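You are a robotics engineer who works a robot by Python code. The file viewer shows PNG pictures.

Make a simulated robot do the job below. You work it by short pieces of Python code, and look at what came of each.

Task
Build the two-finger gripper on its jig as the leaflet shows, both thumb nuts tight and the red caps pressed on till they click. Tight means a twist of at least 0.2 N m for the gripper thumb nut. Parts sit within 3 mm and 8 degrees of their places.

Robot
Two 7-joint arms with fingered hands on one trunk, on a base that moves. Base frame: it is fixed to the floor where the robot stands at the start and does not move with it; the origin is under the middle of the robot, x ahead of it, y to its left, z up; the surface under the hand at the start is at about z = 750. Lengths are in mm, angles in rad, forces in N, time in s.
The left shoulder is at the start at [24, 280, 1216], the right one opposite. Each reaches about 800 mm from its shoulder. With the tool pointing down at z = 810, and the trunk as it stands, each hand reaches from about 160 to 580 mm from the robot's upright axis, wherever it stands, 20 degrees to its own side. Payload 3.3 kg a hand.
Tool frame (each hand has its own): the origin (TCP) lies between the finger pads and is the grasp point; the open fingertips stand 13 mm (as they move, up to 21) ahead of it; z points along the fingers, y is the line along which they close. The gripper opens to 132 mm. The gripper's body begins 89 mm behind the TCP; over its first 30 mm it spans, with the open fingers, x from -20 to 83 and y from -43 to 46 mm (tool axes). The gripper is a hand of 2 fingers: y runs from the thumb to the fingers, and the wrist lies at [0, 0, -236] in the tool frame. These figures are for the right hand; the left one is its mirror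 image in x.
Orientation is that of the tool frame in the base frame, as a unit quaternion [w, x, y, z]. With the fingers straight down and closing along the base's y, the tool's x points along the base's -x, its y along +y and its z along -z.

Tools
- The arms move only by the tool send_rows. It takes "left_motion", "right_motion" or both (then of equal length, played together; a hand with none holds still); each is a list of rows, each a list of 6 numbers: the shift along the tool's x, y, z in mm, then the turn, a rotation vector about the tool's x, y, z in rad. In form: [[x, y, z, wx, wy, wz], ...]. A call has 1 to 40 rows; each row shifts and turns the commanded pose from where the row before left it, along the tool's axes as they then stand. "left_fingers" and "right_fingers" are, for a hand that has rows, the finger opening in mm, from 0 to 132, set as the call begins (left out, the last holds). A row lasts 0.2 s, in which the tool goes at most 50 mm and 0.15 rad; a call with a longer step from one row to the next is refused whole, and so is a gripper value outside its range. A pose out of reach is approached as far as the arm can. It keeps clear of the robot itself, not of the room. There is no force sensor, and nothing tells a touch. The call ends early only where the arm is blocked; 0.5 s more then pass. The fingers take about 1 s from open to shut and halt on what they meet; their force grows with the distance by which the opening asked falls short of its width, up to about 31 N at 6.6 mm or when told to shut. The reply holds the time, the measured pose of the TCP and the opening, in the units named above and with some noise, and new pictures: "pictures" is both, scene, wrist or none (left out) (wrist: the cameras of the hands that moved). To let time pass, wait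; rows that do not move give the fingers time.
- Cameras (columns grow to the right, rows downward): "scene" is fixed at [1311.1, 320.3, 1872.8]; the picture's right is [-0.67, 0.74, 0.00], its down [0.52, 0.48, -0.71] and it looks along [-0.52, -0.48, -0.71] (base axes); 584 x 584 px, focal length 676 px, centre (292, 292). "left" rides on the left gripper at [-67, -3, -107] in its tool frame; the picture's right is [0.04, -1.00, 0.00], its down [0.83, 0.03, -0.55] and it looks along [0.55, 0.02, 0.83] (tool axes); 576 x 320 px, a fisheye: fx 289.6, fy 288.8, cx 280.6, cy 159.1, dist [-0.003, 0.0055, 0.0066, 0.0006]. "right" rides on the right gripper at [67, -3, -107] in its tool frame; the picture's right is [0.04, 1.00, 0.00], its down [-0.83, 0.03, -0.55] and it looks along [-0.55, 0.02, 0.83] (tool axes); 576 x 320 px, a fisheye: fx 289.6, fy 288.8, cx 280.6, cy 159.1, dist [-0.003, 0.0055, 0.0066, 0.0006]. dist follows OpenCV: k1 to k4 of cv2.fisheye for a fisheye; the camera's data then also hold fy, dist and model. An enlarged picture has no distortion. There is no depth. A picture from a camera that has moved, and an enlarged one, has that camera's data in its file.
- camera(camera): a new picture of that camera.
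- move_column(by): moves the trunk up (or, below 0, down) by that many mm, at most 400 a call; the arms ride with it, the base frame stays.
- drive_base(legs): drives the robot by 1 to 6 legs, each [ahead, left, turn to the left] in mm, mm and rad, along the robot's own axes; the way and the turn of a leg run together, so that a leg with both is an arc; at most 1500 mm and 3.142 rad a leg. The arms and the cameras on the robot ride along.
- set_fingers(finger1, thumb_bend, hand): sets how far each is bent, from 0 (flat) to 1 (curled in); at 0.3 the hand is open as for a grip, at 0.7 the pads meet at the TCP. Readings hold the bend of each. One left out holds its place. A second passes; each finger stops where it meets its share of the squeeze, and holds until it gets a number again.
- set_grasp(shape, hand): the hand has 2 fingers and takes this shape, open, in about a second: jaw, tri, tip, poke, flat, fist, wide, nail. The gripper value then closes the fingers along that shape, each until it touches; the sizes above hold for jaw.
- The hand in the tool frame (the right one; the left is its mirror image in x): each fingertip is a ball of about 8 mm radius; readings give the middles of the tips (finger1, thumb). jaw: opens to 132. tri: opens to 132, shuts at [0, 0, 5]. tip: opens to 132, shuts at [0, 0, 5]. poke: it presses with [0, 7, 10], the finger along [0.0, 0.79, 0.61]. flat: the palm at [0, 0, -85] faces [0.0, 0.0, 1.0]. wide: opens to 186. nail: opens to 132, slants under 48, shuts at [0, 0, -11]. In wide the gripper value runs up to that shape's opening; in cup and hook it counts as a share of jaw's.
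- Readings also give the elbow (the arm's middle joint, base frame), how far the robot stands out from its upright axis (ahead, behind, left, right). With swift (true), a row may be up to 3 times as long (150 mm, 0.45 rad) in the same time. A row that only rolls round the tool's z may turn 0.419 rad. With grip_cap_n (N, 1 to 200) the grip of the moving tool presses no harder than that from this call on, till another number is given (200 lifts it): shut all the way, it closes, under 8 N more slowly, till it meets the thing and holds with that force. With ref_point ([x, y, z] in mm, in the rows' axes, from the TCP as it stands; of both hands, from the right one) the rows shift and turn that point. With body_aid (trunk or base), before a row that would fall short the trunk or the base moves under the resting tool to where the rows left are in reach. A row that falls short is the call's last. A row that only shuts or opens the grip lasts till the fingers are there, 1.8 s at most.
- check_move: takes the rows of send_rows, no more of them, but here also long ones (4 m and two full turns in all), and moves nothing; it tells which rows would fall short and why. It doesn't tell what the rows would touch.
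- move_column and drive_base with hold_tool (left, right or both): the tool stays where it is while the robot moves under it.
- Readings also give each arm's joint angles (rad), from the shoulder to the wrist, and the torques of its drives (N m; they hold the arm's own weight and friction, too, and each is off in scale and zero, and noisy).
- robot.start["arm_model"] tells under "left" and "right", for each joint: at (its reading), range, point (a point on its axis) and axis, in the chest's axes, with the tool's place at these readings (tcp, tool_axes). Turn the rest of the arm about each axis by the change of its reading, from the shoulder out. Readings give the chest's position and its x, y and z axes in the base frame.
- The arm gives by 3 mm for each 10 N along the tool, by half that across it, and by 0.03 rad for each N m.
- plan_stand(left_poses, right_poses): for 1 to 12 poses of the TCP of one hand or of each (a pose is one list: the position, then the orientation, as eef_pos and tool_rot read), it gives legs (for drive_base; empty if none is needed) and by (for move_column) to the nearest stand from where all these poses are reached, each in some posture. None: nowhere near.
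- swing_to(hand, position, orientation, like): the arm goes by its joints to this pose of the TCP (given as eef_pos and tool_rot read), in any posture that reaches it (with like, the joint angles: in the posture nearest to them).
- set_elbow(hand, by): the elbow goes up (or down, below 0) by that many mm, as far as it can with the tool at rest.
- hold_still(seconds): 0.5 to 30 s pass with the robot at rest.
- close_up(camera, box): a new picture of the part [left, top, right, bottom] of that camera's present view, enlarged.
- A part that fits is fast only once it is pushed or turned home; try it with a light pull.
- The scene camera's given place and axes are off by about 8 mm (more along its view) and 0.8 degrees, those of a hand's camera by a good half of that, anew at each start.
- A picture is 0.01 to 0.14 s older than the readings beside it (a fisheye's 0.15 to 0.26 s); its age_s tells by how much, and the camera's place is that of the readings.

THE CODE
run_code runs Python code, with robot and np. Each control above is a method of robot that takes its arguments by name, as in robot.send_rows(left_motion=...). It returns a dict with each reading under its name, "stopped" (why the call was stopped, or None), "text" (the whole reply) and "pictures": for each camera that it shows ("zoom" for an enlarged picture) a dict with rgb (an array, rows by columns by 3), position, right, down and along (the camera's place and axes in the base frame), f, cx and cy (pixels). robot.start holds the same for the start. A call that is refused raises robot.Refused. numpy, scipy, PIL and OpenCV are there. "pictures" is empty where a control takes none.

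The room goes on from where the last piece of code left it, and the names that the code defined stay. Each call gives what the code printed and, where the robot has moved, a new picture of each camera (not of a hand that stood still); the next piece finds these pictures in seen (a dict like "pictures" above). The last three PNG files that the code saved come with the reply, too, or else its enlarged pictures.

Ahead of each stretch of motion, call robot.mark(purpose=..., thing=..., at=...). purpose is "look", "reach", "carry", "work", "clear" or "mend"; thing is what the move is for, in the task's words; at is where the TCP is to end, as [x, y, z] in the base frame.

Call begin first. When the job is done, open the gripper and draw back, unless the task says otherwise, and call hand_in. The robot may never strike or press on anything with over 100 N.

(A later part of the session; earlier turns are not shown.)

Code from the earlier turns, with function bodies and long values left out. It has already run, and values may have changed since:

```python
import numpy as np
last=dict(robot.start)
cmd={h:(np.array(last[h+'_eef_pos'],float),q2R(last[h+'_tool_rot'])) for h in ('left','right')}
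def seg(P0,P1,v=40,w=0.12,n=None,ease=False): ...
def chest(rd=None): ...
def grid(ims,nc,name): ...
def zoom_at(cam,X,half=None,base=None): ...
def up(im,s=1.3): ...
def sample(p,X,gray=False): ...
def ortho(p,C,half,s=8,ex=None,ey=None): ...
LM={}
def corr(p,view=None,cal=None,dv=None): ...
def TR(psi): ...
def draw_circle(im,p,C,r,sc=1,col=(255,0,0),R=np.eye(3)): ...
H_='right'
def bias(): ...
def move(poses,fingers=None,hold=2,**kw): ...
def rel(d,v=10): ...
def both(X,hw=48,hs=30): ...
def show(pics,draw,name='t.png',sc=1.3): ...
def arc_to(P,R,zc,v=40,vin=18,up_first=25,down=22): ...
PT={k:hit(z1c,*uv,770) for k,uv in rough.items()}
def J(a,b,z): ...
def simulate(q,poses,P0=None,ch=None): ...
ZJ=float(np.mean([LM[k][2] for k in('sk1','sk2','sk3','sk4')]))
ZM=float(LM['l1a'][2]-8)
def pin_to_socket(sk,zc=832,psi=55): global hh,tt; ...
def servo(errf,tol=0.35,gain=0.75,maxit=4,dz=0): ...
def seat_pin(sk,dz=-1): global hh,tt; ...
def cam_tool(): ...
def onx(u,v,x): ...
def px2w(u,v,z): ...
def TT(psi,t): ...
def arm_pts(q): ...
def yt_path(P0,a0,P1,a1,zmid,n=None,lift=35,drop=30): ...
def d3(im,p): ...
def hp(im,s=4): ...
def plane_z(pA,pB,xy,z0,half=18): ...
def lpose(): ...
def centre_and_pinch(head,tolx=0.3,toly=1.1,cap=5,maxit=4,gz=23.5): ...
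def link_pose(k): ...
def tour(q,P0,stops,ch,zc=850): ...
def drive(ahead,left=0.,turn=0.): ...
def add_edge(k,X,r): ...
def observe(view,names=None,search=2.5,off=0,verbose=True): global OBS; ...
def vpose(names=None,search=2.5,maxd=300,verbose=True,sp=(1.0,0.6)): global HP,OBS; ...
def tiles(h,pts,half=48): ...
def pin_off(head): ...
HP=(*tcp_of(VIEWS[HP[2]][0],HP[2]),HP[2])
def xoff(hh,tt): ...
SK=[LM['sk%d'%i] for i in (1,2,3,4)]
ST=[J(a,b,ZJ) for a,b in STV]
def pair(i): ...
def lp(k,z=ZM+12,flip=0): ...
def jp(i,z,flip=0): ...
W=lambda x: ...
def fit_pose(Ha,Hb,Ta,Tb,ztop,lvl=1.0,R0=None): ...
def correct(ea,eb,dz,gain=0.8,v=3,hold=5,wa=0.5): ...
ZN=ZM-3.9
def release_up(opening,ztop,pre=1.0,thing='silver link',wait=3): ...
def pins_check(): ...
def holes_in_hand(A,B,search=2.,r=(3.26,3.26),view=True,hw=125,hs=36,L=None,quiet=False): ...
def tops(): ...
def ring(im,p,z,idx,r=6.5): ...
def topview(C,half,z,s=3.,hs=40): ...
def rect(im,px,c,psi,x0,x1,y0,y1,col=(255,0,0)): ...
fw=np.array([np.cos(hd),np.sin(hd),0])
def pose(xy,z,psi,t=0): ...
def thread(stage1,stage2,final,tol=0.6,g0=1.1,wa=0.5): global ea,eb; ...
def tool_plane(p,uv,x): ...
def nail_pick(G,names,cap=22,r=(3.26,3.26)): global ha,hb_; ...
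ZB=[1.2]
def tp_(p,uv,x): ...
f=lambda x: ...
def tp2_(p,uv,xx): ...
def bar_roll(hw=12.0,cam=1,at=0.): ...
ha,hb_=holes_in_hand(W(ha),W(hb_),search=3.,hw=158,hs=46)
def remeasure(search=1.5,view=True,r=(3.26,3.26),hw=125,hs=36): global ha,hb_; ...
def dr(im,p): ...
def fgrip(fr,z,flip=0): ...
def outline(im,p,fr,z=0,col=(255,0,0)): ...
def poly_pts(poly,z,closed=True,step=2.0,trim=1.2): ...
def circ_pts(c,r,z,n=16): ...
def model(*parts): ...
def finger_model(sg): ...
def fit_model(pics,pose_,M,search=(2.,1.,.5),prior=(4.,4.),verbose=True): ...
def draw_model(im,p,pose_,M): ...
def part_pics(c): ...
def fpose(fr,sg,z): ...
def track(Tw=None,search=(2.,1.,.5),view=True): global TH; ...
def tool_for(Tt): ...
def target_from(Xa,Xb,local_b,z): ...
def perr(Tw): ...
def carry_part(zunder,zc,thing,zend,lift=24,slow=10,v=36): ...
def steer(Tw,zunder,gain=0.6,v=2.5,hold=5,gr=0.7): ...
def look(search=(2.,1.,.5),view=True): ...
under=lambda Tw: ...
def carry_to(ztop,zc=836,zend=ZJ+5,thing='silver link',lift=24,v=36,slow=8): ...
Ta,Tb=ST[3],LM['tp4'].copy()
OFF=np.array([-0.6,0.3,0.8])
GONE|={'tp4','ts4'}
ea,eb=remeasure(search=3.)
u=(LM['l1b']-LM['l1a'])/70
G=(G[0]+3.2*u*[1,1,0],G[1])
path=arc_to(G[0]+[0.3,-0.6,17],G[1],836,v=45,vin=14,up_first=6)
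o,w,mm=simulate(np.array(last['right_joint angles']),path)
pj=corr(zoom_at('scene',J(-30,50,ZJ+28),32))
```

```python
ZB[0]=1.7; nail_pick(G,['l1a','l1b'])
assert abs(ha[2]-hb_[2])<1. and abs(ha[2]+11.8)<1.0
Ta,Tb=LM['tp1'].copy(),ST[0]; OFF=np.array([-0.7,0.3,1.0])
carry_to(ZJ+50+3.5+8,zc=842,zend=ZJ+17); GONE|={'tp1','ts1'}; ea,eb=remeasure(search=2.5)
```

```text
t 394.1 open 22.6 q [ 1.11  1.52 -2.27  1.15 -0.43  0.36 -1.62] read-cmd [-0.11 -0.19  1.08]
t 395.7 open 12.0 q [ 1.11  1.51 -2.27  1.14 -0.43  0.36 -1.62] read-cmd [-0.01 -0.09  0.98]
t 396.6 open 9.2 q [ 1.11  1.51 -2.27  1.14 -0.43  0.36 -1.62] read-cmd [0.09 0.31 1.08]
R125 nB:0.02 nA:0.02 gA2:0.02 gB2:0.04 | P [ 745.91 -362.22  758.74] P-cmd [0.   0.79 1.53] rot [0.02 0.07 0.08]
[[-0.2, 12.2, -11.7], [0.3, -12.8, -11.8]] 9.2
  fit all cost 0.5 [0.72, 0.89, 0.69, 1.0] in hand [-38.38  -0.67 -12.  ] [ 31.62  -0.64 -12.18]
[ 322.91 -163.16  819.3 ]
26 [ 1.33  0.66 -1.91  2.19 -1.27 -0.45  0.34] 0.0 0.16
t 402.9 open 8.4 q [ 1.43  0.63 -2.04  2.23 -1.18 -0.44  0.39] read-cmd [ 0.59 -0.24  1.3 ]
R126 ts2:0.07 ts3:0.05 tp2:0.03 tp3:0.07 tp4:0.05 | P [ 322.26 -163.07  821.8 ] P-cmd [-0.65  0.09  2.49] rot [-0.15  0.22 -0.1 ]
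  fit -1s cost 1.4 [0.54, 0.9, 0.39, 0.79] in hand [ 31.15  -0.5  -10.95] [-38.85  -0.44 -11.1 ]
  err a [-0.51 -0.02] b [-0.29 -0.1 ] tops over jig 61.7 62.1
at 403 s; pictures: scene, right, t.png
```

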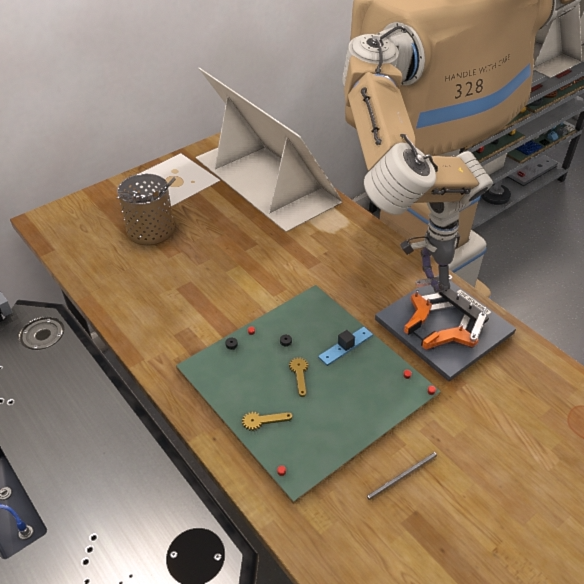

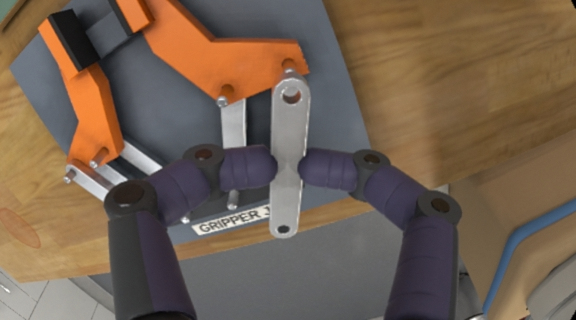

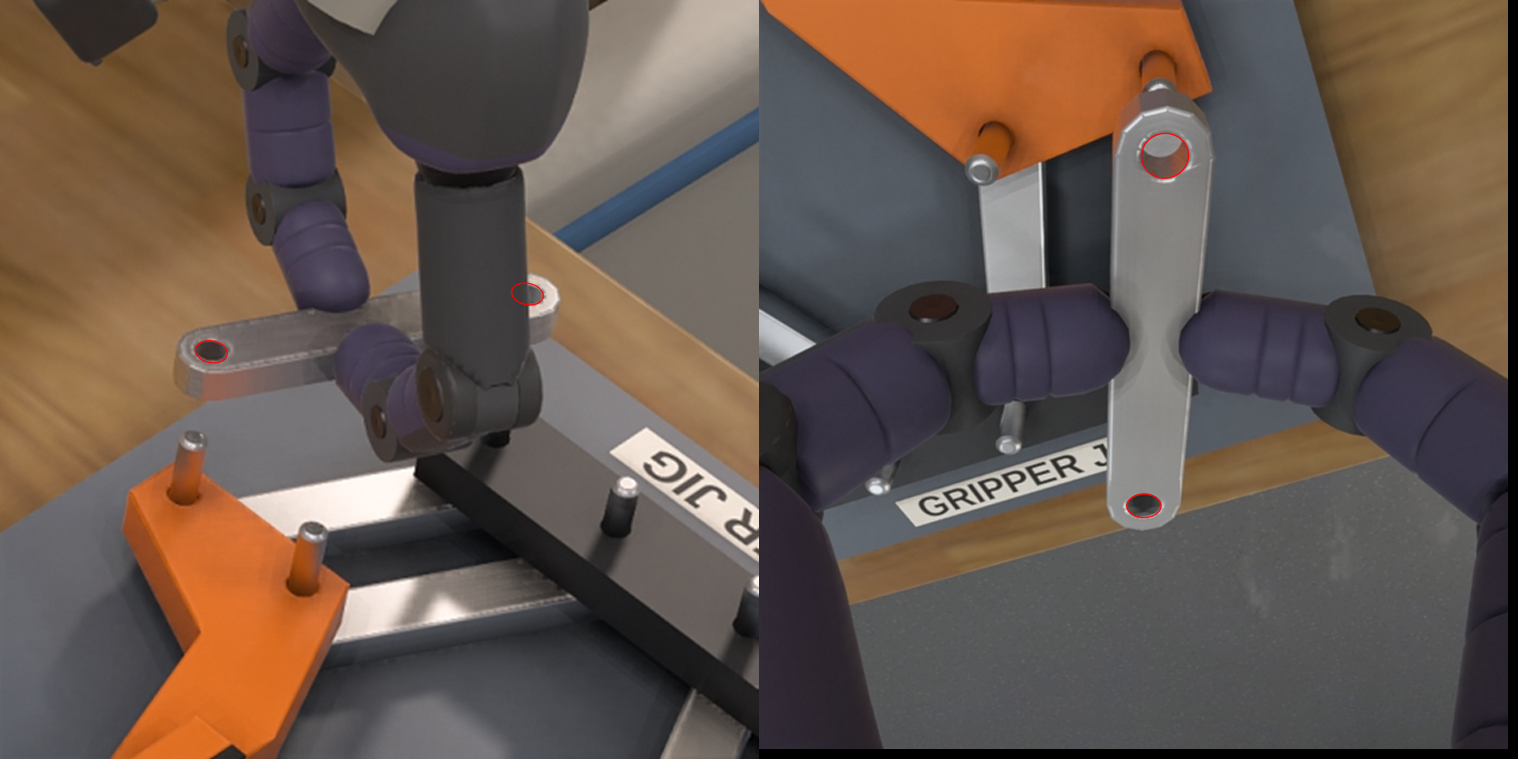

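```python
correct(ea,eb,47.3-np.mean(tops()),gain=0.35,v=2.,wa=0.); ea,eb=remeasure(search=3.,view=False)
assert abs(tops()[0]-tops()[1])<2.8 and np.mean(tops())<50 and np.linalg.norm(ea[:2])<1.3
correct(ea,eb,28.2-np.mean(tops()),gain=0.5,v=2.5,hold=4,wa=0.); vpose(); print(tops())
show(both((W(ha)+W(hb_))/2,hw=125,hs=36),lambda im,p:ring(im,p,28,[0]))
```

```text
t 405.6 open 8.5 q [ 1.38  0.63 -2.05  2.17 -1.15 -0.47  0.34] read-cmd [ 0.08 -0.18  1.53]
R127 ts2:0.05 ts3:0.04 tp2:0.00 tp3:0.02 tp4:0.03 | P [ 322.04 -162.63  806.44] P-cmd [-0.97  0.48  1.77] rot [-0.1   0.26 -0.1 ]
  fit -0s cost 0.1 [0.56, 0.74, 0.43, 0.53] in hand [30.54 -0.48 -9.31] [-39.43  -0.38 -11.16]
  err a [-1.23  0.73] b [-1.02  0.58] tops over jig 44.7 46.9
Traceback (most recent call last):
  File "code161", line 2, in <module>
    assert abs(tops()[0]-tops()[1])<2.8 and np.mean(tops())<50 and np.linalg.norm(ea[:2])<1.3
           ^^^^^^^^^^^^^^^^^^^^^^^^^^^^^^^^^^^^^^^^^^^^^^^^^^^^^^^^^^^^^^^^^^^^^^^^^^^^^^^^^^
AssertionError
at 406 s; pictures: scene, right, 2616_zoom.png, 2617_zoom.png, 2619_zoom.png
```

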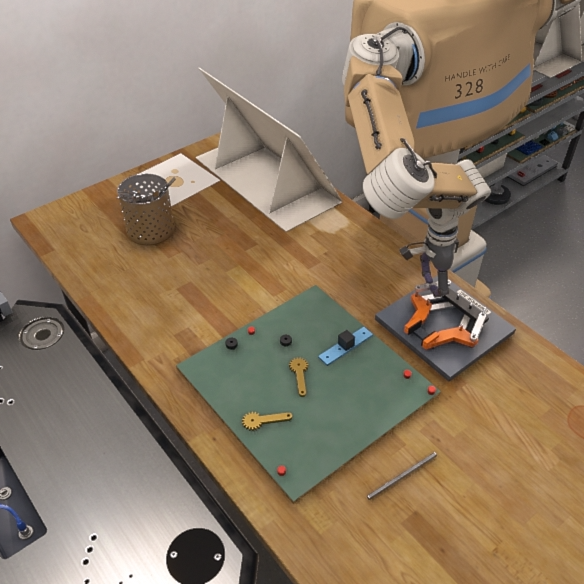

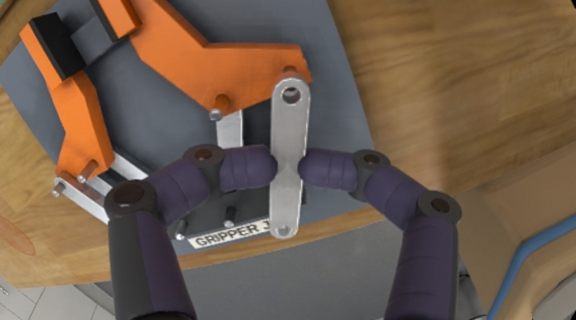

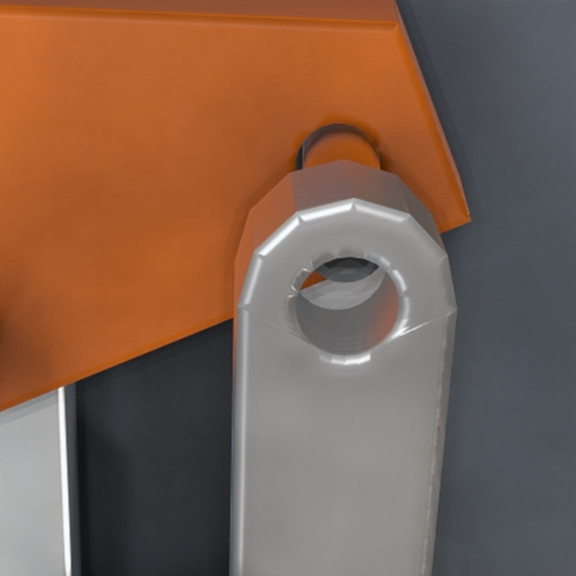

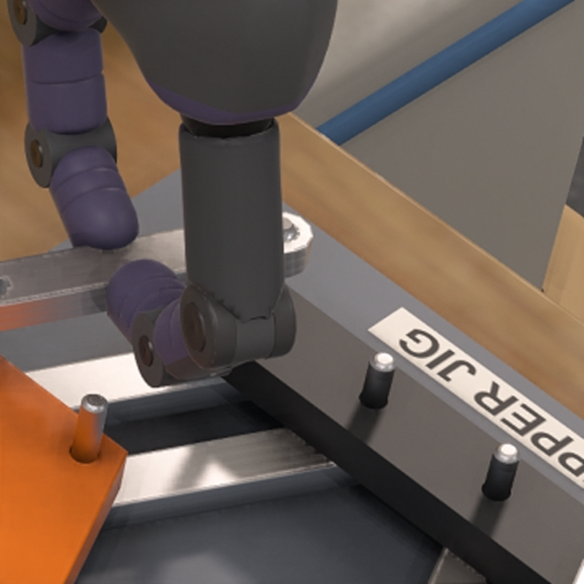

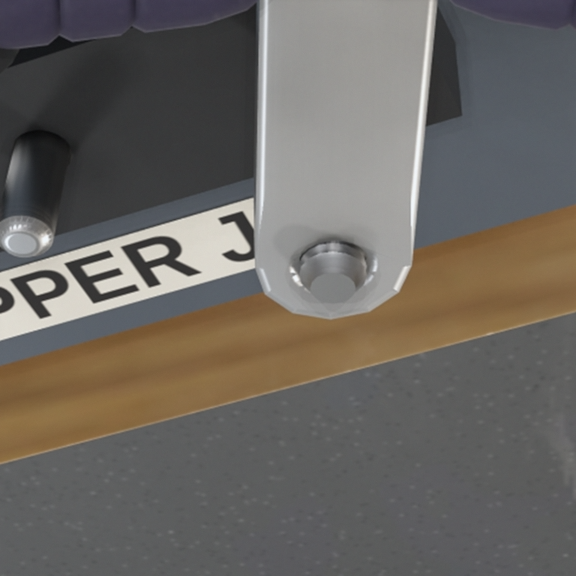

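```python
ha,hb_=np.array([31.15,-0.5,-10.95]),np.array([-38.85,-0.44,-11.1])
move(rel([0.1,-0.1,28.0-np.mean(tops())],v=2.3),hold=4); vpose(); print(tops())
show(both((W(ha)+W(hb_))/2,hw=125,hs=36),lambda im,p:ring(im,p,28,[0]))
```

```text
t 408.5 open 5.4 q [ 1.33  0.62 -2.06  2.11 -1.1  -0.5   0.27] read-cmd [-0.32 -0.38  0.31]
R128 ts2:0.06 tp2:0.06 | P [ 322.37 -163.05  788.06] P-cmd [-0.74  0.17  1.97] rot [-0.07  0.25 -0.18]
(np.float64(27.94138249006653), np.float64(28.47225998852366))
at 409 s; pictures: scene, right, t.png
```

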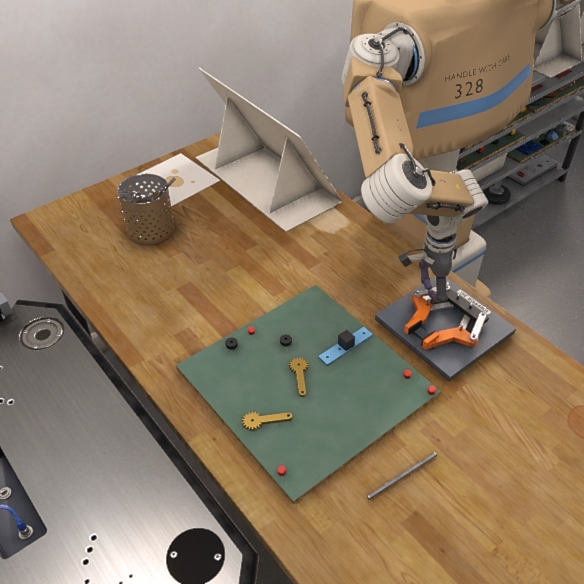

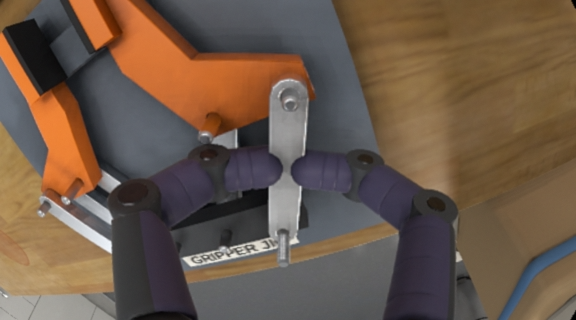

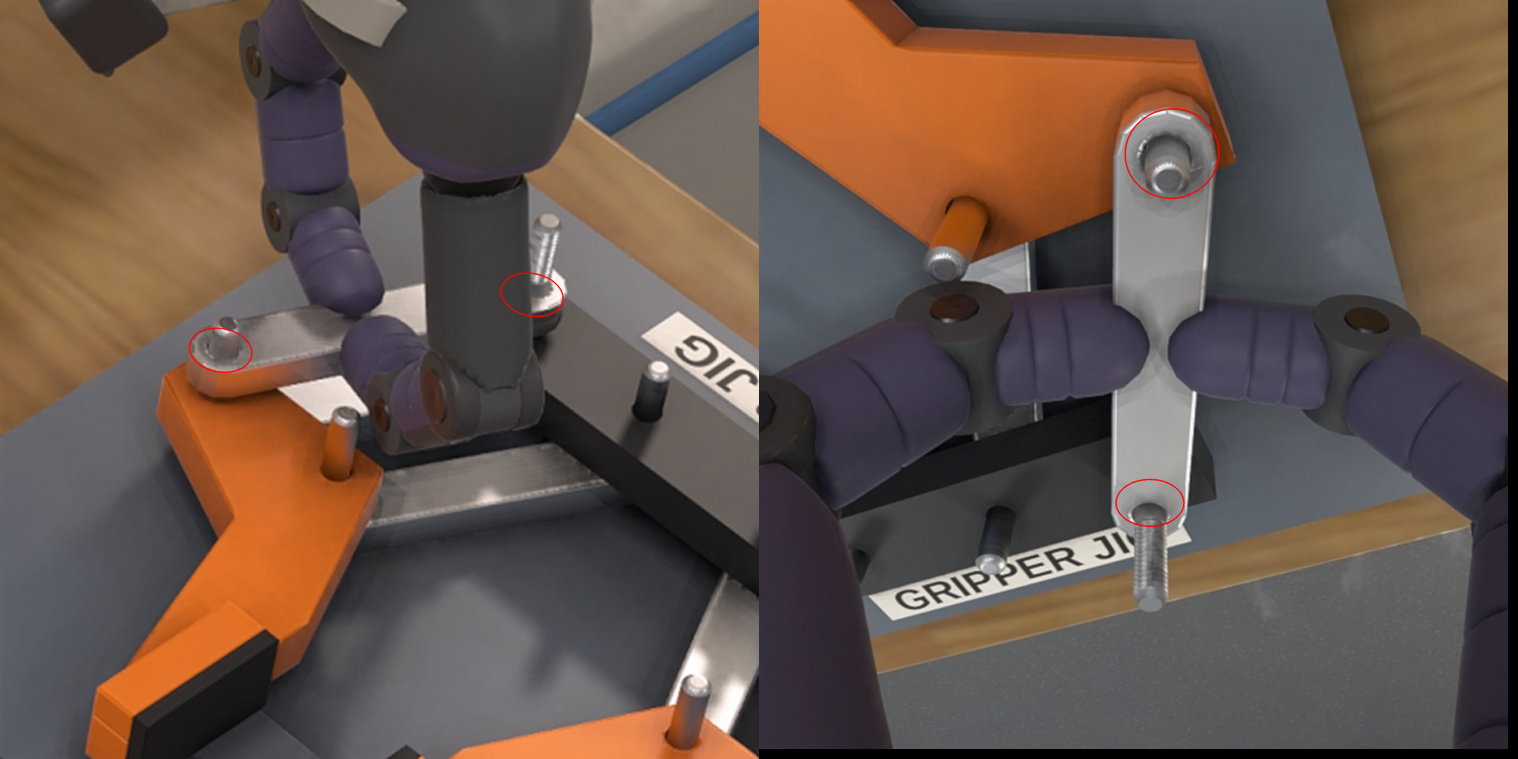

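```python
release_up(25,826,pre=0.,wait=4); GONE.discard('ts1')
pj=corr(zoom_at('scene',J(-30,-55,ZJ+28),30))
ims=[up(pj['rgb'],1.3).copy()]; ring(ims[0],pj,28,[0])
GF={}
for k in 'AB':
    c,h=LM['g%s1'%k],LM['g%s2'%k]; e1=(h-c)*[1,1,0]; e1/=np.linalg.norm(e1); e2=np.cross([0,0,1.],e1); GF[k]=(c,e1,e2)
    p=corr(zoom_at('scene',c+e1*10,24)); ob=ortho(p,c+e1*8,(34,34),s=11,ex=e1,ey=-e2).copy(); ims.append(ob)
    th=np.radians(np.arange(-180,180,.25)); 
    g=sample(p,c+19.0*(np.cos(th)[:,None]*e1+np.sin(th)[:,None]*e2)); m=(g[:,0]>150)&(g[:,0]>g[:,2]+50)
    ed=np.flatnonzero(np.diff(m.astype(int))); 
    if m[0]: ed=np.r_[ed[1:],ed[0]+len(th)]
    print(k,'teeth at',[round(float((ed[i]+ed[i+1])/2*.25-180+.125),1) for i in range(0,len(ed)-1,2)])
grid(ims,2,'t.png')
```

```text
t 411.3 open 24.2 q [ 1.43  0.63 -2.02  2.24 -1.2  -0.43  0.4 ] read-cmd [-0.42  0.52 -0.3 ]
A teeth at [-175.0, -154.9, -134.8, -114.9, -94.8, -74.8, -54.8, -34.8, 0.0, 45.0, 65.0, 84.8, 104.9, 124.6, 144.8, 164.8]
B teeth at [-174.6, -154.6, -134.6, -114.6, -94.8, -74.9, -55.0, -35.1, -0.4, 44.6, 64.8, 84.8, 104.9, 124.9, 145.1, 165.1]
at 411 s; pictures: scene, right, t.png
```

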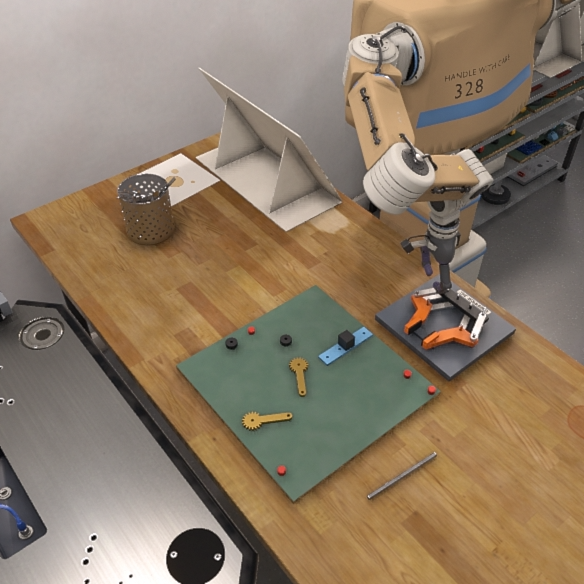

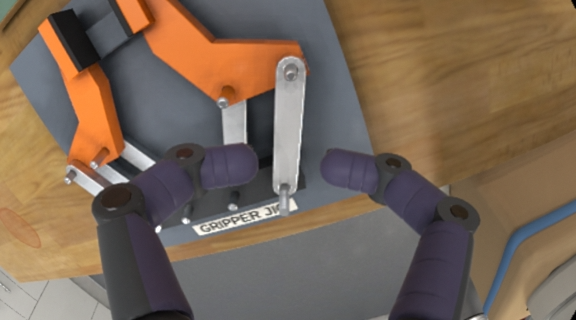

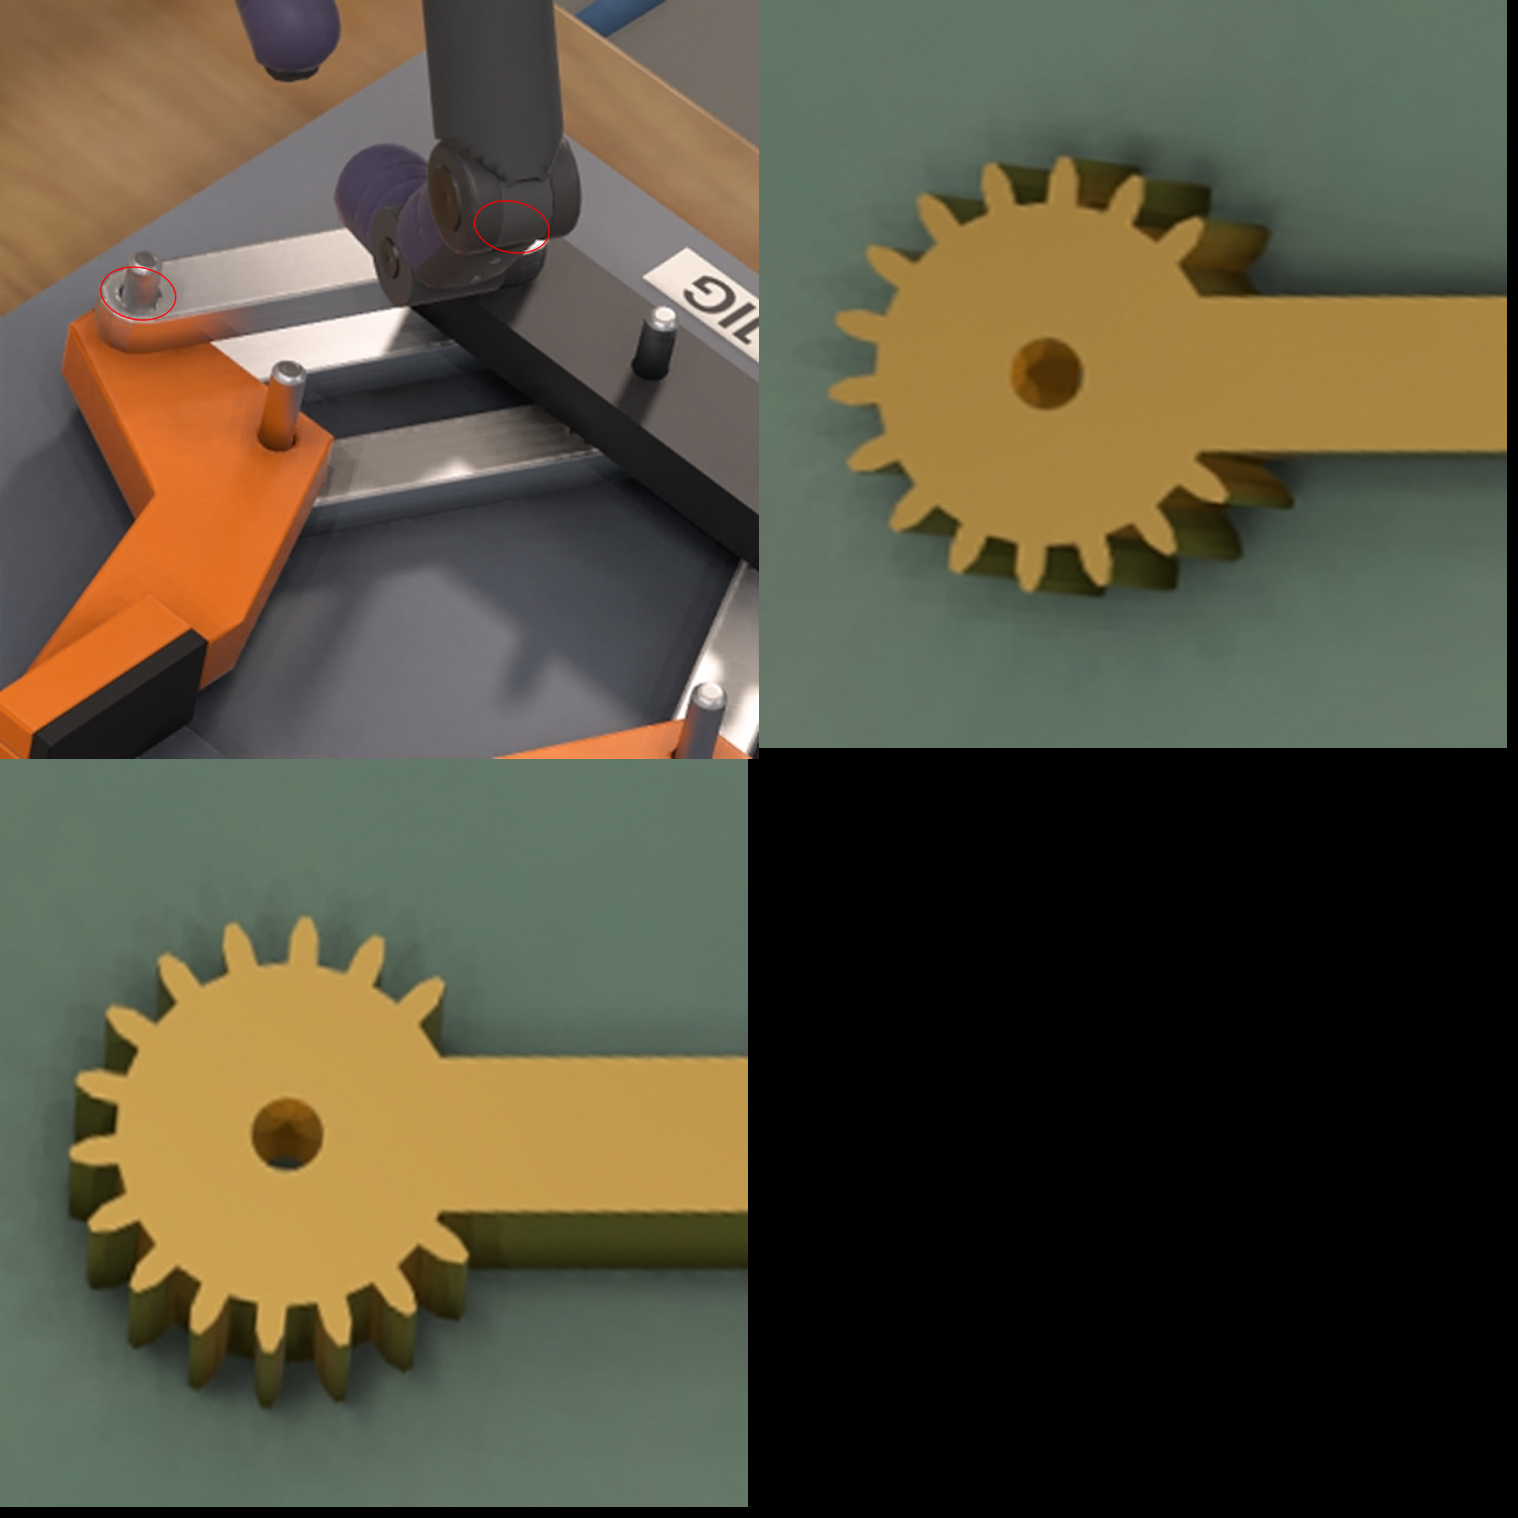

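```python
def ggrip(c,e1,z,flip=0,d=33.):
    return (np.r_[(c+d*e1)[:2],z],TR(np.degrees(np.arctan2(e1[1],e1[0]))+flip))
def jdir(i): d=(SK[i]-ST[i])*[1,1,0]; return d/np.linalg.norm(d)
q0=np.array(last['right_joint angles']); ch=chest(); print(ch[0])
cov=(LM['bl1']+LM['bl4'])/2
for fwd,dz in ((0,0),(40,0),(0,-40),(70,0)):
    d=fwd*fw+[0,0,dz]; c2=(ch[0]+d,ch[1]); P0=(cmd[H_][0]+d,cmd[H_][1]); print('fwd',fwd,'dz',dz)
    tour(q0,P0,[('gA',ggrip(*GF['A'][:2],ZN,180)),('RI',ggrip(ST[1],jdir(1),ZJ+21,180)),('gB',ggrip(*GF['B'][:2],ZN)),('LI',ggrip(ST[2],jdir(2),ZJ+21)),('cov',pose(cov,ZM+28,-8.5)),('covJ',pose(J(-63.44,0,0),ZJ+56,81)),
      ('nB',pose(LM['nB'],ZM+14,80)),('S1',pose(ST[0],ZJ+50,80)),('nA',pose(LM['nA'],ZM+14,80)),('S4',pose(ST[3],ZJ+50,80)),('capA',pose(PT['capA'],ZM+14,80)),('P1',pose(SK[0],ZJ+42,80)),('capD',pose(PT['capD'],ZM+14,40,15))],c2,zc=845)
```

```text
[  40.5 -351.8 1254.3]
fwd 0 dz 0
     gA [ 1.33  1.31 -2.24  1.29 -0.67  0.16 -2.51] 0.0 0.23
     RI [ 1.35  0.59 -2.    1.97 -1.11 -0.39  0.18] 0.0 0.27
     gB [ 0.93  0.92 -2.57  0.21 -0.1   1.   -0.64] 13.6 0.0
     LI [ 1.25  0.56 -1.75  1.67 -1.24 -0.31  2.2 ] 0.0 0.06
     cov [ 1.14  1.4  -1.81  1.87 -0.94 -0.26  1.95] 0.0 0.11
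     covJ [ 1.33  0.52 -1.76  1.9  -1.34 -0.31  1.34] 0.0 0.1
     nB [ 1.17  1.64 -2.06  1.73 -0.67 -0.1   0.03] 0.0 0.1
     S1 [ 1.29  0.54 -1.81  2.1  -1.36 -0.42  1.55] 0.0 0.08
     nA [ 1.2   1.7  -2.26  1.37 -0.52  0.22 -0.21] 0.0 0.08
     S4 [ 1.34  0.46 -1.75  1.63 -1.3  -0.23  1.16] 0.0 0.12
     capA [ 1.23  1.78 -2.24  1.64 -0.55  0.01 -0.16] 0.0 0.12
     P1 [ 1.24  0.8  -1.84  2.22 -1.29 -0.5   1.39] 0.0 0.11
     capD [ 1.1   0.85 -2.57  0.23 -0.23  0.81  0.99] 54.0 0.0
fwd 40 dz 0
     gA [ 1.35  1.43 -2.29  1.41 -0.63  0.1  -2.54] 0.0 0.21
     RI [ 1.34  0.6  -2.07  2.12 -1.11 -0.49  0.3 ] 0.0 0.19
     gB [ 0.96  1.03 -2.23  0.36 -0.52  0.81 -1.11] 0.0 0.22
     LI [ 1.29  0.6  -1.86  1.86 -1.19 -0.36  2.35] 0.0 0.18
     cov [ 1.22  1.49 -1.99  1.99 -0.85 -0.31  1.93] 0.0 0.16
     covJ [ 1.36  0.53 -1.86  2.07 -1.31 -0.36  1.51] 0.0 0.14
     nB [ 1.3   1.75 -2.25  1.79 -0.62 -0.13 -0.05] 0.0 0.14
     S1 [ 1.32  0.5  -1.93  2.25 -1.33 -0.49  1.73] 0.0 0.04
     nA [ 1.41  1.81 -2.44  1.39 -0.55  0.2  -0.33] 0.0 0.01
     S4 [ 1.37  0.5  -1.83  1.83 -1.27 -0.28  1.32] 0.0 0.16
     capA [ 1.4   1.92 -2.39  1.66 -0.58 -0.01 -0.29] 0.0 0.16
     P1 [ 1.58  0.59 -2.46  2.36 -0.85 -0.59  1.55] 0.1 0.0
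     capD [ 0.99  0.97 -2.54  0.27 -0.01  0.74  1.18] 27.3 0.0
fwd 0 dz -40
     gA [ 1.48  1.42 -2.19  1.39 -0.86  0.1  -2.56] 0.0 0.12
     RI [ 1.46  0.61 -1.98  2.09 -1.2  -0.32  0.29] 0.0 0.17
     gB [ 1.11  0.96 -2.41  0.28 -0.56  0.94 -1.07] 0.0 0.16
     LI [ 1.3   0.59 -1.66  1.78 -1.37 -0.28  2.28] 0.0 0.0
     cov [ 1.23  1.47 -1.74  1.98 -1.1  -0.23  2.  ] 0.0 0.0
     covJ [ 1.4   0.54 -1.69  2.   -1.44 -0.23  1.44] 0.0 0.0
     nB [ 1.29  1.76 -1.99  1.83 -0.88 -0.11  0.02] 0.0 0.0
     S1 [ 1.38  0.54 -1.75  2.22 -1.44 -0.31  1.67] 0.0 0.0
     nA [ 1.4   1.85 -2.13  1.45 -0.84  0.14 -0.37] 0.0 0.0
     S4 [ 1.43  0.48 -1.72  1.72 -1.38 -0.17  1.24] 0.0 0.04
     capA [ 1.42  1.95 -2.13  1.73 -0.86 -0.04 -0.26] 0.0 0.04
     P1 [ 1.77  0.6  -2.43  2.36 -0.89 -0.38  1.55] 16.5 0.0
     capD [ 1.08  0.85 -2.57  0.07 -0.22  0.94  1.01] 35.8 0.0
fwd 70 dz 0
     gA [ 1.38  1.51 -2.34  1.48 -0.6   0.06 -2.57] 0.0 0.19
     RI [ 1.33  0.58 -2.11  2.21 -1.11 -0.57  0.4 ] 0.0 0.09
     gB [ 1.02  1.18 -2.19  0.63 -0.53  0.65 -1.16] 0.0 0.11
     LI [ 1.34  0.6  -2.    1.99 -1.12 -0.4   2.46] 0.0 0.26
     cov [ 1.37  1.57 -2.2   2.06 -0.79 -0.36  1.89] 0.0 0.19
     covJ [ 1.41  0.49 -1.99  2.19 -1.24 -0.41  1.65] 0.0 0.11
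     nB [ 1.52  1.89 -2.41  1.81 -0.69 -0.16 -0.17] 0.0 0.05
     S1 [ 1.64  0.2  -2.48  2.35 -0.81 -0.53  1.91] 6.8 0.0
     nA [ 1.93  2.11 -2.41  1.29 -1.01 -0.03 -0.75] 10.2 0.0
     S4 [ 1.61  0.39 -2.25  2.   -0.94 -0.23  1.52] 0.0 0.03
     capA [ 1.93  2.29 -2.32  1.58 -1.09 -0.23 -0.68] 0.0 0.01
     P1 [ 1.56  0.52 -2.55  2.44 -0.8  -0.71  1.63] 14.0 0.0
     capD [ 0.79  0.93 -2.37  0.04  0.03  0.85  1.17] 11.2 0.0
at 411 s; pictures: none, as the robot has not moved
```

```python
for fwd in (20,28):
    d=fwd*fw; c2=(ch[0]+d,ch[1]); P0=(cmd[H_][0]+d,cmd[H_][1]); print('fwd',fwd)
    tour(q0,P0,[('gA',ggrip(*GF['A'][:2],ZN,180)),('RI',ggrip(ST[1],jdir(1),ZJ+21,180)),('gB',ggrip(*GF['B'][:2],ZN-2)),('LI',ggrip(ST[2],jdir(2),ZJ+21)),('cov',pose(cov,ZM+28,-8.5)),('covJ',pose(J(-63.44,0,0),ZJ+56,81)),
      ('nB',pose(LM['nB'],ZM+14,80)),('S1',pose(ST[0],ZJ+50,80)),('nA',pose(LM['nA'],ZM+14,80)),('S4',pose(ST[3],ZJ+50,80)),('capA',pose(PT['capA'],ZM+14,80)),('P1',pose(SK[0],ZJ+42,80))],c2,zc=838)
```

```text
fwd 20
     gA [ 1.34  1.37 -2.26  1.35 -0.65  0.13 -2.52] 0.0 0.24
     RI [ 1.35  0.6  -2.03  2.05 -1.11 -0.44  0.24] 0.0 0.28
     gB [ 0.88  0.94 -2.45  0.2  -0.15  0.98 -0.72] 0.0 0.11
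     LI [ 1.21 -0.08 -1.53  0.03 -1.46 -0.08  1.24] 101.8 0.0
     cov [ 1.01  0.76 -1.04  0.03 -1.47 -0.14  0.73] 122.7 0.0
     covJ [ 1.19 -0.18 -1.43  0.03 -1.47 -0.23  0.2 ] 132.2 0.0
     nB [ 0.63  1.1  -0.52  0.03 -1.44 -0.17 -1.26] 143.5 0.0
     S1 [ 1.12 -0.25 -1.68  0.03 -1.47 -0.02  0.31] 158.6 0.0
     nA [ 0.2   1.2  -0.18  0.03 -1.33 -0.03 -1.46] 163.6 0.0
     S4 [ 1.25 -0.14 -1.39  0.03 -1.47 -0.24  0.16] 132.3 0.0
     capA [ 0.13  1.18  0.04  0.03 -1.39 -0.19 -1.51] 140.1 0.0
     P1 [ 1.08  0.   -1.54  0.03 -1.47 -0.04  0.03] 167.3 0.0
fwd 28
     gA [ 1.34  1.39 -2.27  1.38 -0.64  0.11 -2.53] 0.0 0.23
     RI [ 1.35  0.6  -2.04  2.07 -1.11 -0.46  0.26] 0.0 0.26
     gB [ 0.91  0.96 -2.33  0.24 -0.36  0.92 -0.94] 0.0 0.21
     LI [ 1.18  0.61 -1.68  1.79 -1.31 -0.39  2.27] 0.0 0.08
     cov [ 1.03  1.47 -1.74  1.96 -0.9  -0.3   1.93] 0.0 0.07
     covJ [ 1.25  0.54 -1.69  2.01 -1.43 -0.38  1.44] 0.0 0.03
     nB [ 1.02  1.7  -2.    1.78 -0.58 -0.1   0.01] 0.0 0.03
     S1 [ 1.21  0.54 -1.76  2.2  -1.45 -0.48  1.66] 0.0 0.0
     nA [ 1.06  1.73 -2.23  1.4  -0.41  0.23 -0.21] 0.0 0.0
     S4 [ 1.27  0.5  -1.66  1.76 -1.38 -0.32  1.24] 0.0 0.06
     capA [ 1.06  1.81 -2.21  1.67 -0.42  0.03 -0.16] 0.0 0.05
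     P1 [ 1.14  0.81 -1.77  2.32 -1.38 -0.58  1.48] 0.0 0.03
at 411 s; pictures: none, as the robot has not moved
```

```python
def gear_model():
    parts=[poly_pts([(17,7),(69,7)],0,False),poly_pts([(17,-7),(69,-7)],0,False),circ_pts((0,0),3.26,0),circ_pts((70,0),3.26,0)]
    X=[];T=[]
    for t in np.radians(np.arange(-75,76,15)): X.append([70+7*np.cos(t),7*np.sin(t),0]); T.append([-np.sin(t),np.cos(t),0])
    for a in np.radians(np.arange(45,326,20)):
        u=np.array([np.cos(a),np.sin(a),0]); v=np.array([-u[1],u[0],0])
        for s_ in(1,-1): X.append(list(17.2*u+s_*1.2*v)); T.append(list(u))
        if a<5.6: b=a+np.radians(10); X.append([15.5*np.cos(b),15.5*np.sin(b),0]); T.append([-np.sin(b),np.cos(b),0])
    return model(*parts,(X,T))
MOD=gear_model(); THK=8.
G=ggrip(*GF['A'][:2],ZN,180)
robot.mark(purpose='reach',thing='gold gear link',at=[float(x) for x in G[0]])
path=arc_to(G[0]+[0.3,-0.8,12],G[1],836,v=45,vin=14,up_first=6)
o,w,mm=simulate(np.array(last['right_joint angles']),path); print(len(path),o[-1],round(w,2),round(mm,2)); assert w<1
move(path,fingers=25,hold=6); vpose(); print('err',G[1].T@(HP[0]-G[0]))
pins_check()
gp=lambda k:(GF[k][0],np.array([GF[k][1],GF[k][2],[0,0,1.]]).T)
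pics=part_pics(np.r_[G[0][:2],ZM+8]); Tw=fit_model(pics,gp('A'),MOD)
pj=corr(zoom_at('scene',J(-30,-55,ZJ+28),30))
show([pj,pics[1]],lambda im,p:ring(im,p,28,[0]) if p is pj else draw_model(im,p,Tw,MOD))
```

```text
16 [ 1.38  1.35 -2.23  1.32 -0.72  0.14 -2.53] 0.0 0.25
t 415.8 open 24.2 q [ 1.31  1.38 -2.12  1.36 -0.76  0.1  -2.54] read-cmd [-2.49  0.59  0.28]
R129 nB:0.05 bl4:0.02 gA1:0.04 gA2:0.01 | P [ 678.4  -229.54  771.96] P-cmd [-1.59  0.54  1.04] rot [-0.23  0.01 -0.09]
err [ -1.05  -0.78 -13.04]
  pin 1 [0.22 0.42] 0.72
  pin 2 [0.11 0.46] 0.81
  pin 3 [0.37 0.1 ] 0.68
  pin 4 [-0.28 -0.29] 0.76
  model fit d [0.01 0.03 0.04 0.15 0.01 0.05] inliers ['115/137', '113/137']
at 416 s; pictures: scene, right, t.png
```

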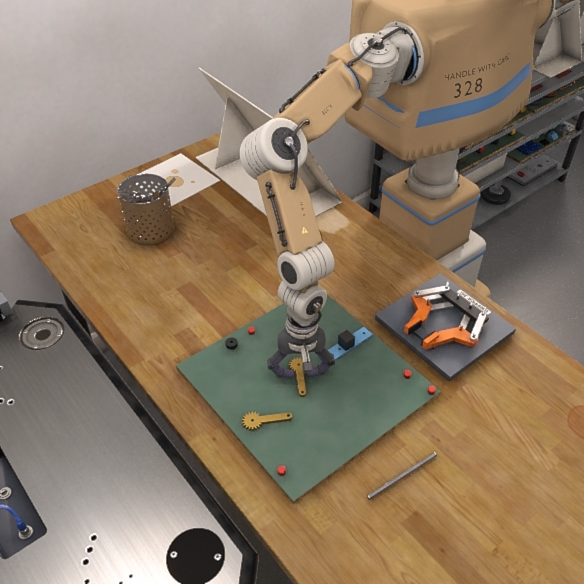

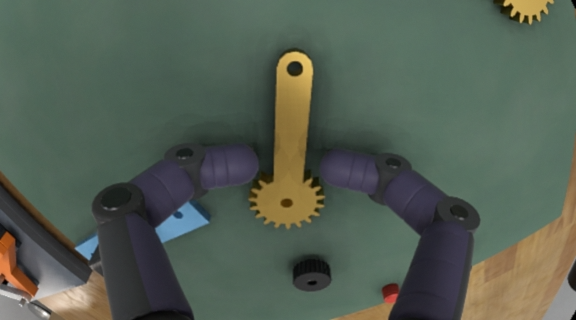

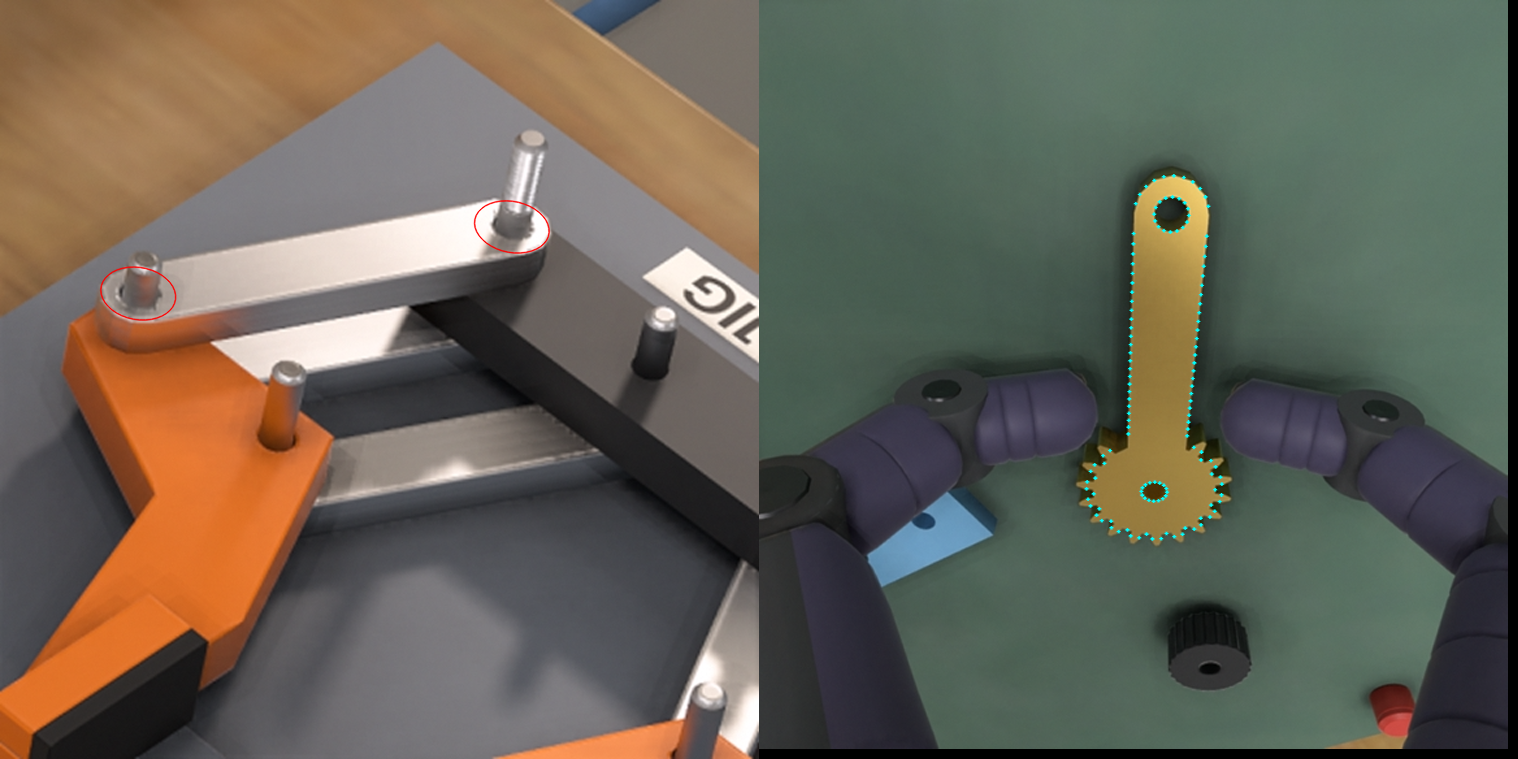

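```python
def gear_pick(G,names,Tw,cap=22):
    e=HP[0]-G[0]; move(rel([-0.5*e[0],-0.5*e[1],-(cmd[H_][0][2]-G[0][2])-1.6],v=3.5),hold=1)
    move([cmd[H_]],fingers=0,hold=5,grip_cap_n=6); GONE.update(names); move([cmd[H_]],fingers=0,hold=3,grip_cap_n=cap)
    vpose(); print(last['right_fingertips'],last['right_opening']); Tw=track(Tw,search=(3.,1.5,.5),view=False)
    assert TH[0][2]<-11 and np.abs(np.degrees(Tw[1][:2,2])).max()<1.5
    return Tw
Tw=gear_pick(G,['gA1','gA2'],Tw)
HOLES=[np.array([0.,0]),np.array([70.,0])]; POSTS=[ST[1].copy(),LM['tp2'].copy()]
robot.mark(purpose='carry',thing='gold gear link',at=[float(x) for x in ggrip(ST[1],jdir(1),ZJ+21,180)[0]])
move(rel([0,0,28],v=7),hold=4); vpose(); Tw=track(search=(3.,1.5,.5)); print(last['right_opening'])
```

```text
t 417.2 open 25.4 q [ 1.26  1.34 -2.12  1.32 -0.71  0.12 -2.53] read-cmd [-0.03 -0.84  0.58]
t 418.9 open 13.1 q [ 1.26  1.34 -2.12  1.31 -0.71  0.12 -2.53] read-cmd [-0.63  0.36  0.68]
t 419.8 open 10.4 q [ 1.26  1.34 -2.12  1.32 -0.71  0.12 -2.53] read-cmd [-0.93  0.26  0.78]
R130 nB:0.02 nA:0.04 bl4:0.02 | P [ 678.83 -229.22  758.8 ] P-cmd [-1.8   0.74  1.48] rot [-0.2  -0.09 -0.04]
[[-0.1, 13.2, -12.4], [0.0, -11.6, -12.1]] 10.4
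  model fit d [-0.32 -0.13 -0.07 -0.19 -0.11  0.07] inliers ['100/137', '116/137']
  part at [ 657.37 -253.98  770.77] over jig -0.1 tilt [-0.1   0.04] in hand [-32.78   0.65 -11.91]
t 421.5 open 9.6 q [ 1.35  1.41 -2.09  1.39 -0.83  0.08 -2.56] read-cmd [-1.03  0.16 -0.32]
R131 nB:0.01 | P [ 680.22 -230.23  785.6 ] P-cmd [-0.41 -0.27  0.28] rot [-0.2  -0.01 -0.16]
  model fit d [ 0.01  0.22 -0.07  1.08  0.06  0.01] inliers ['98/137', '99/137']
  part at [ 658.74 -254.72  797.14] over jig 26.2 tilt [ 0.04 -1.05] in hand [-32.6    0.5  -11.46]
9.6
at 422 s; pictures: scene, right, t.png
```

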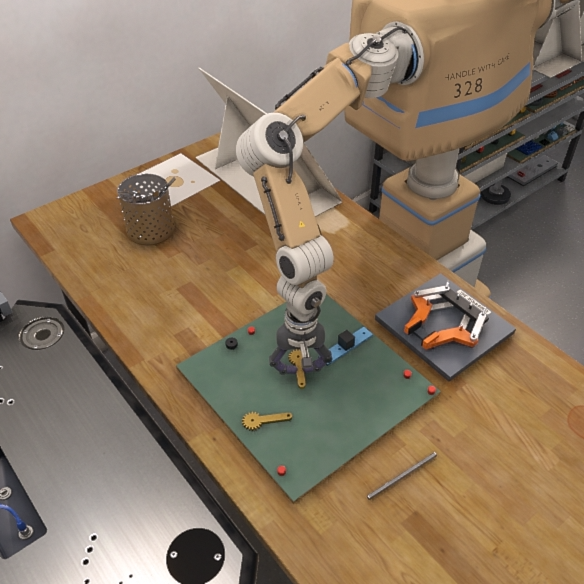

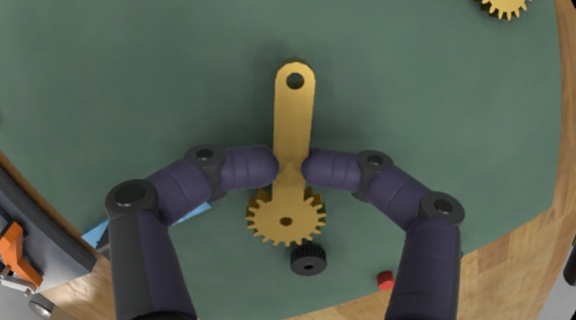

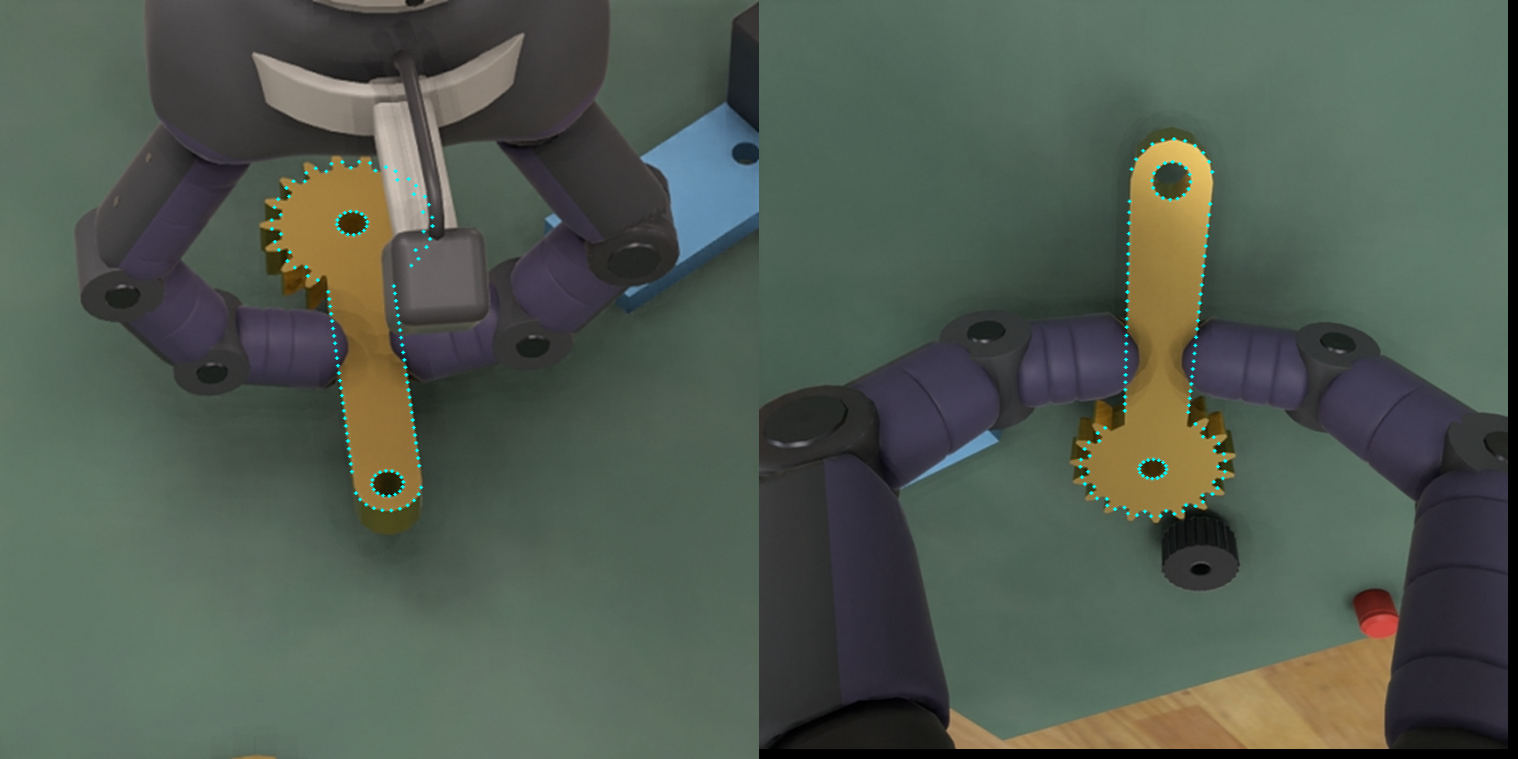

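```python
OFF=np.array([-1.0,0.3,1.6])
def carry_part(zunder,zc,thing,zend,lift=24,slow=8,v=36):
    Tt=target_from(POSTS[0],POSTS[1],HOLES[1]-HOLES[0],ZJ+zunder+THK); Tt=(Tt[0]-Tt[1]@np.r_[HOLES[0][:2],0],Tt[1]); P_,R_=tool_for(Tt); P_=P_-OFF
    robot.mark(purpose='carry',thing=thing,at=[float(x) for x in P_+[0,0,zend-zunder]])
    p0,R0=cmd[H_]; lf_=seg((p0,R0),(p0+[0,0,lift],R0),v=8) if lift else []; sv=cmd[H_]
    if lift: cmd[H_]=lf_[-1]
    path=lf_+arc_to(P_+[0,0,slow],R_,zc,v=v,vin=12,up_first=10,down=8); cmd[H_]=sv
    path+=[path[-1]]+seg(path[-1],(P_,R_),v=2.2)
    o,w,mm=simulate(np.array(last['right_joint angles']),path); print(len(path),o[-1],round(w,2),round(mm,2)); assert w<1
    if len(path)>34: move(path[:len(path)-20],hold=0); path=path[len(path)-20:]
    move(path,hold=5)
GONE|={'tp2','ts2'}
carry_part(41.0,836,'gold gear link',25.,lift=0); Tw,es=look()
```

```text
21 [ 1.32  0.64 -1.89  2.   -1.2  -0.37  0.17] 0.0 0.23
t 426.9 open 9.3 q [ 1.37  0.64 -1.95  2.04 -1.17 -0.37  0.2 ] read-cmd [-0.04  0.78  1.77]
R132 ts1:0.08 ts3:0.06 tp1:0.03 tp3:0.02 tp4:0.04 | P [ 323.27 -125.06  808.75] P-cmd [-0.67  0.32  2.42] rot [0.11 0.16 0.3 ]
  model fit d [-0.3   0.31 -0.67 -0.13 -1.1  -0.05] inliers ['75/137', '115/137']
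  part at [ 295.8  -107.13  819.67] over jig 48.8 tilt [-0.93  0.02] in hand [-33.     0.36 -10.29]
  hole errors [array([0.05, 0.23]), array([0.35, 0.4 ])] underside over jig [40.8, 41.7]
at 427 s; pictures: scene, right, t.png
```

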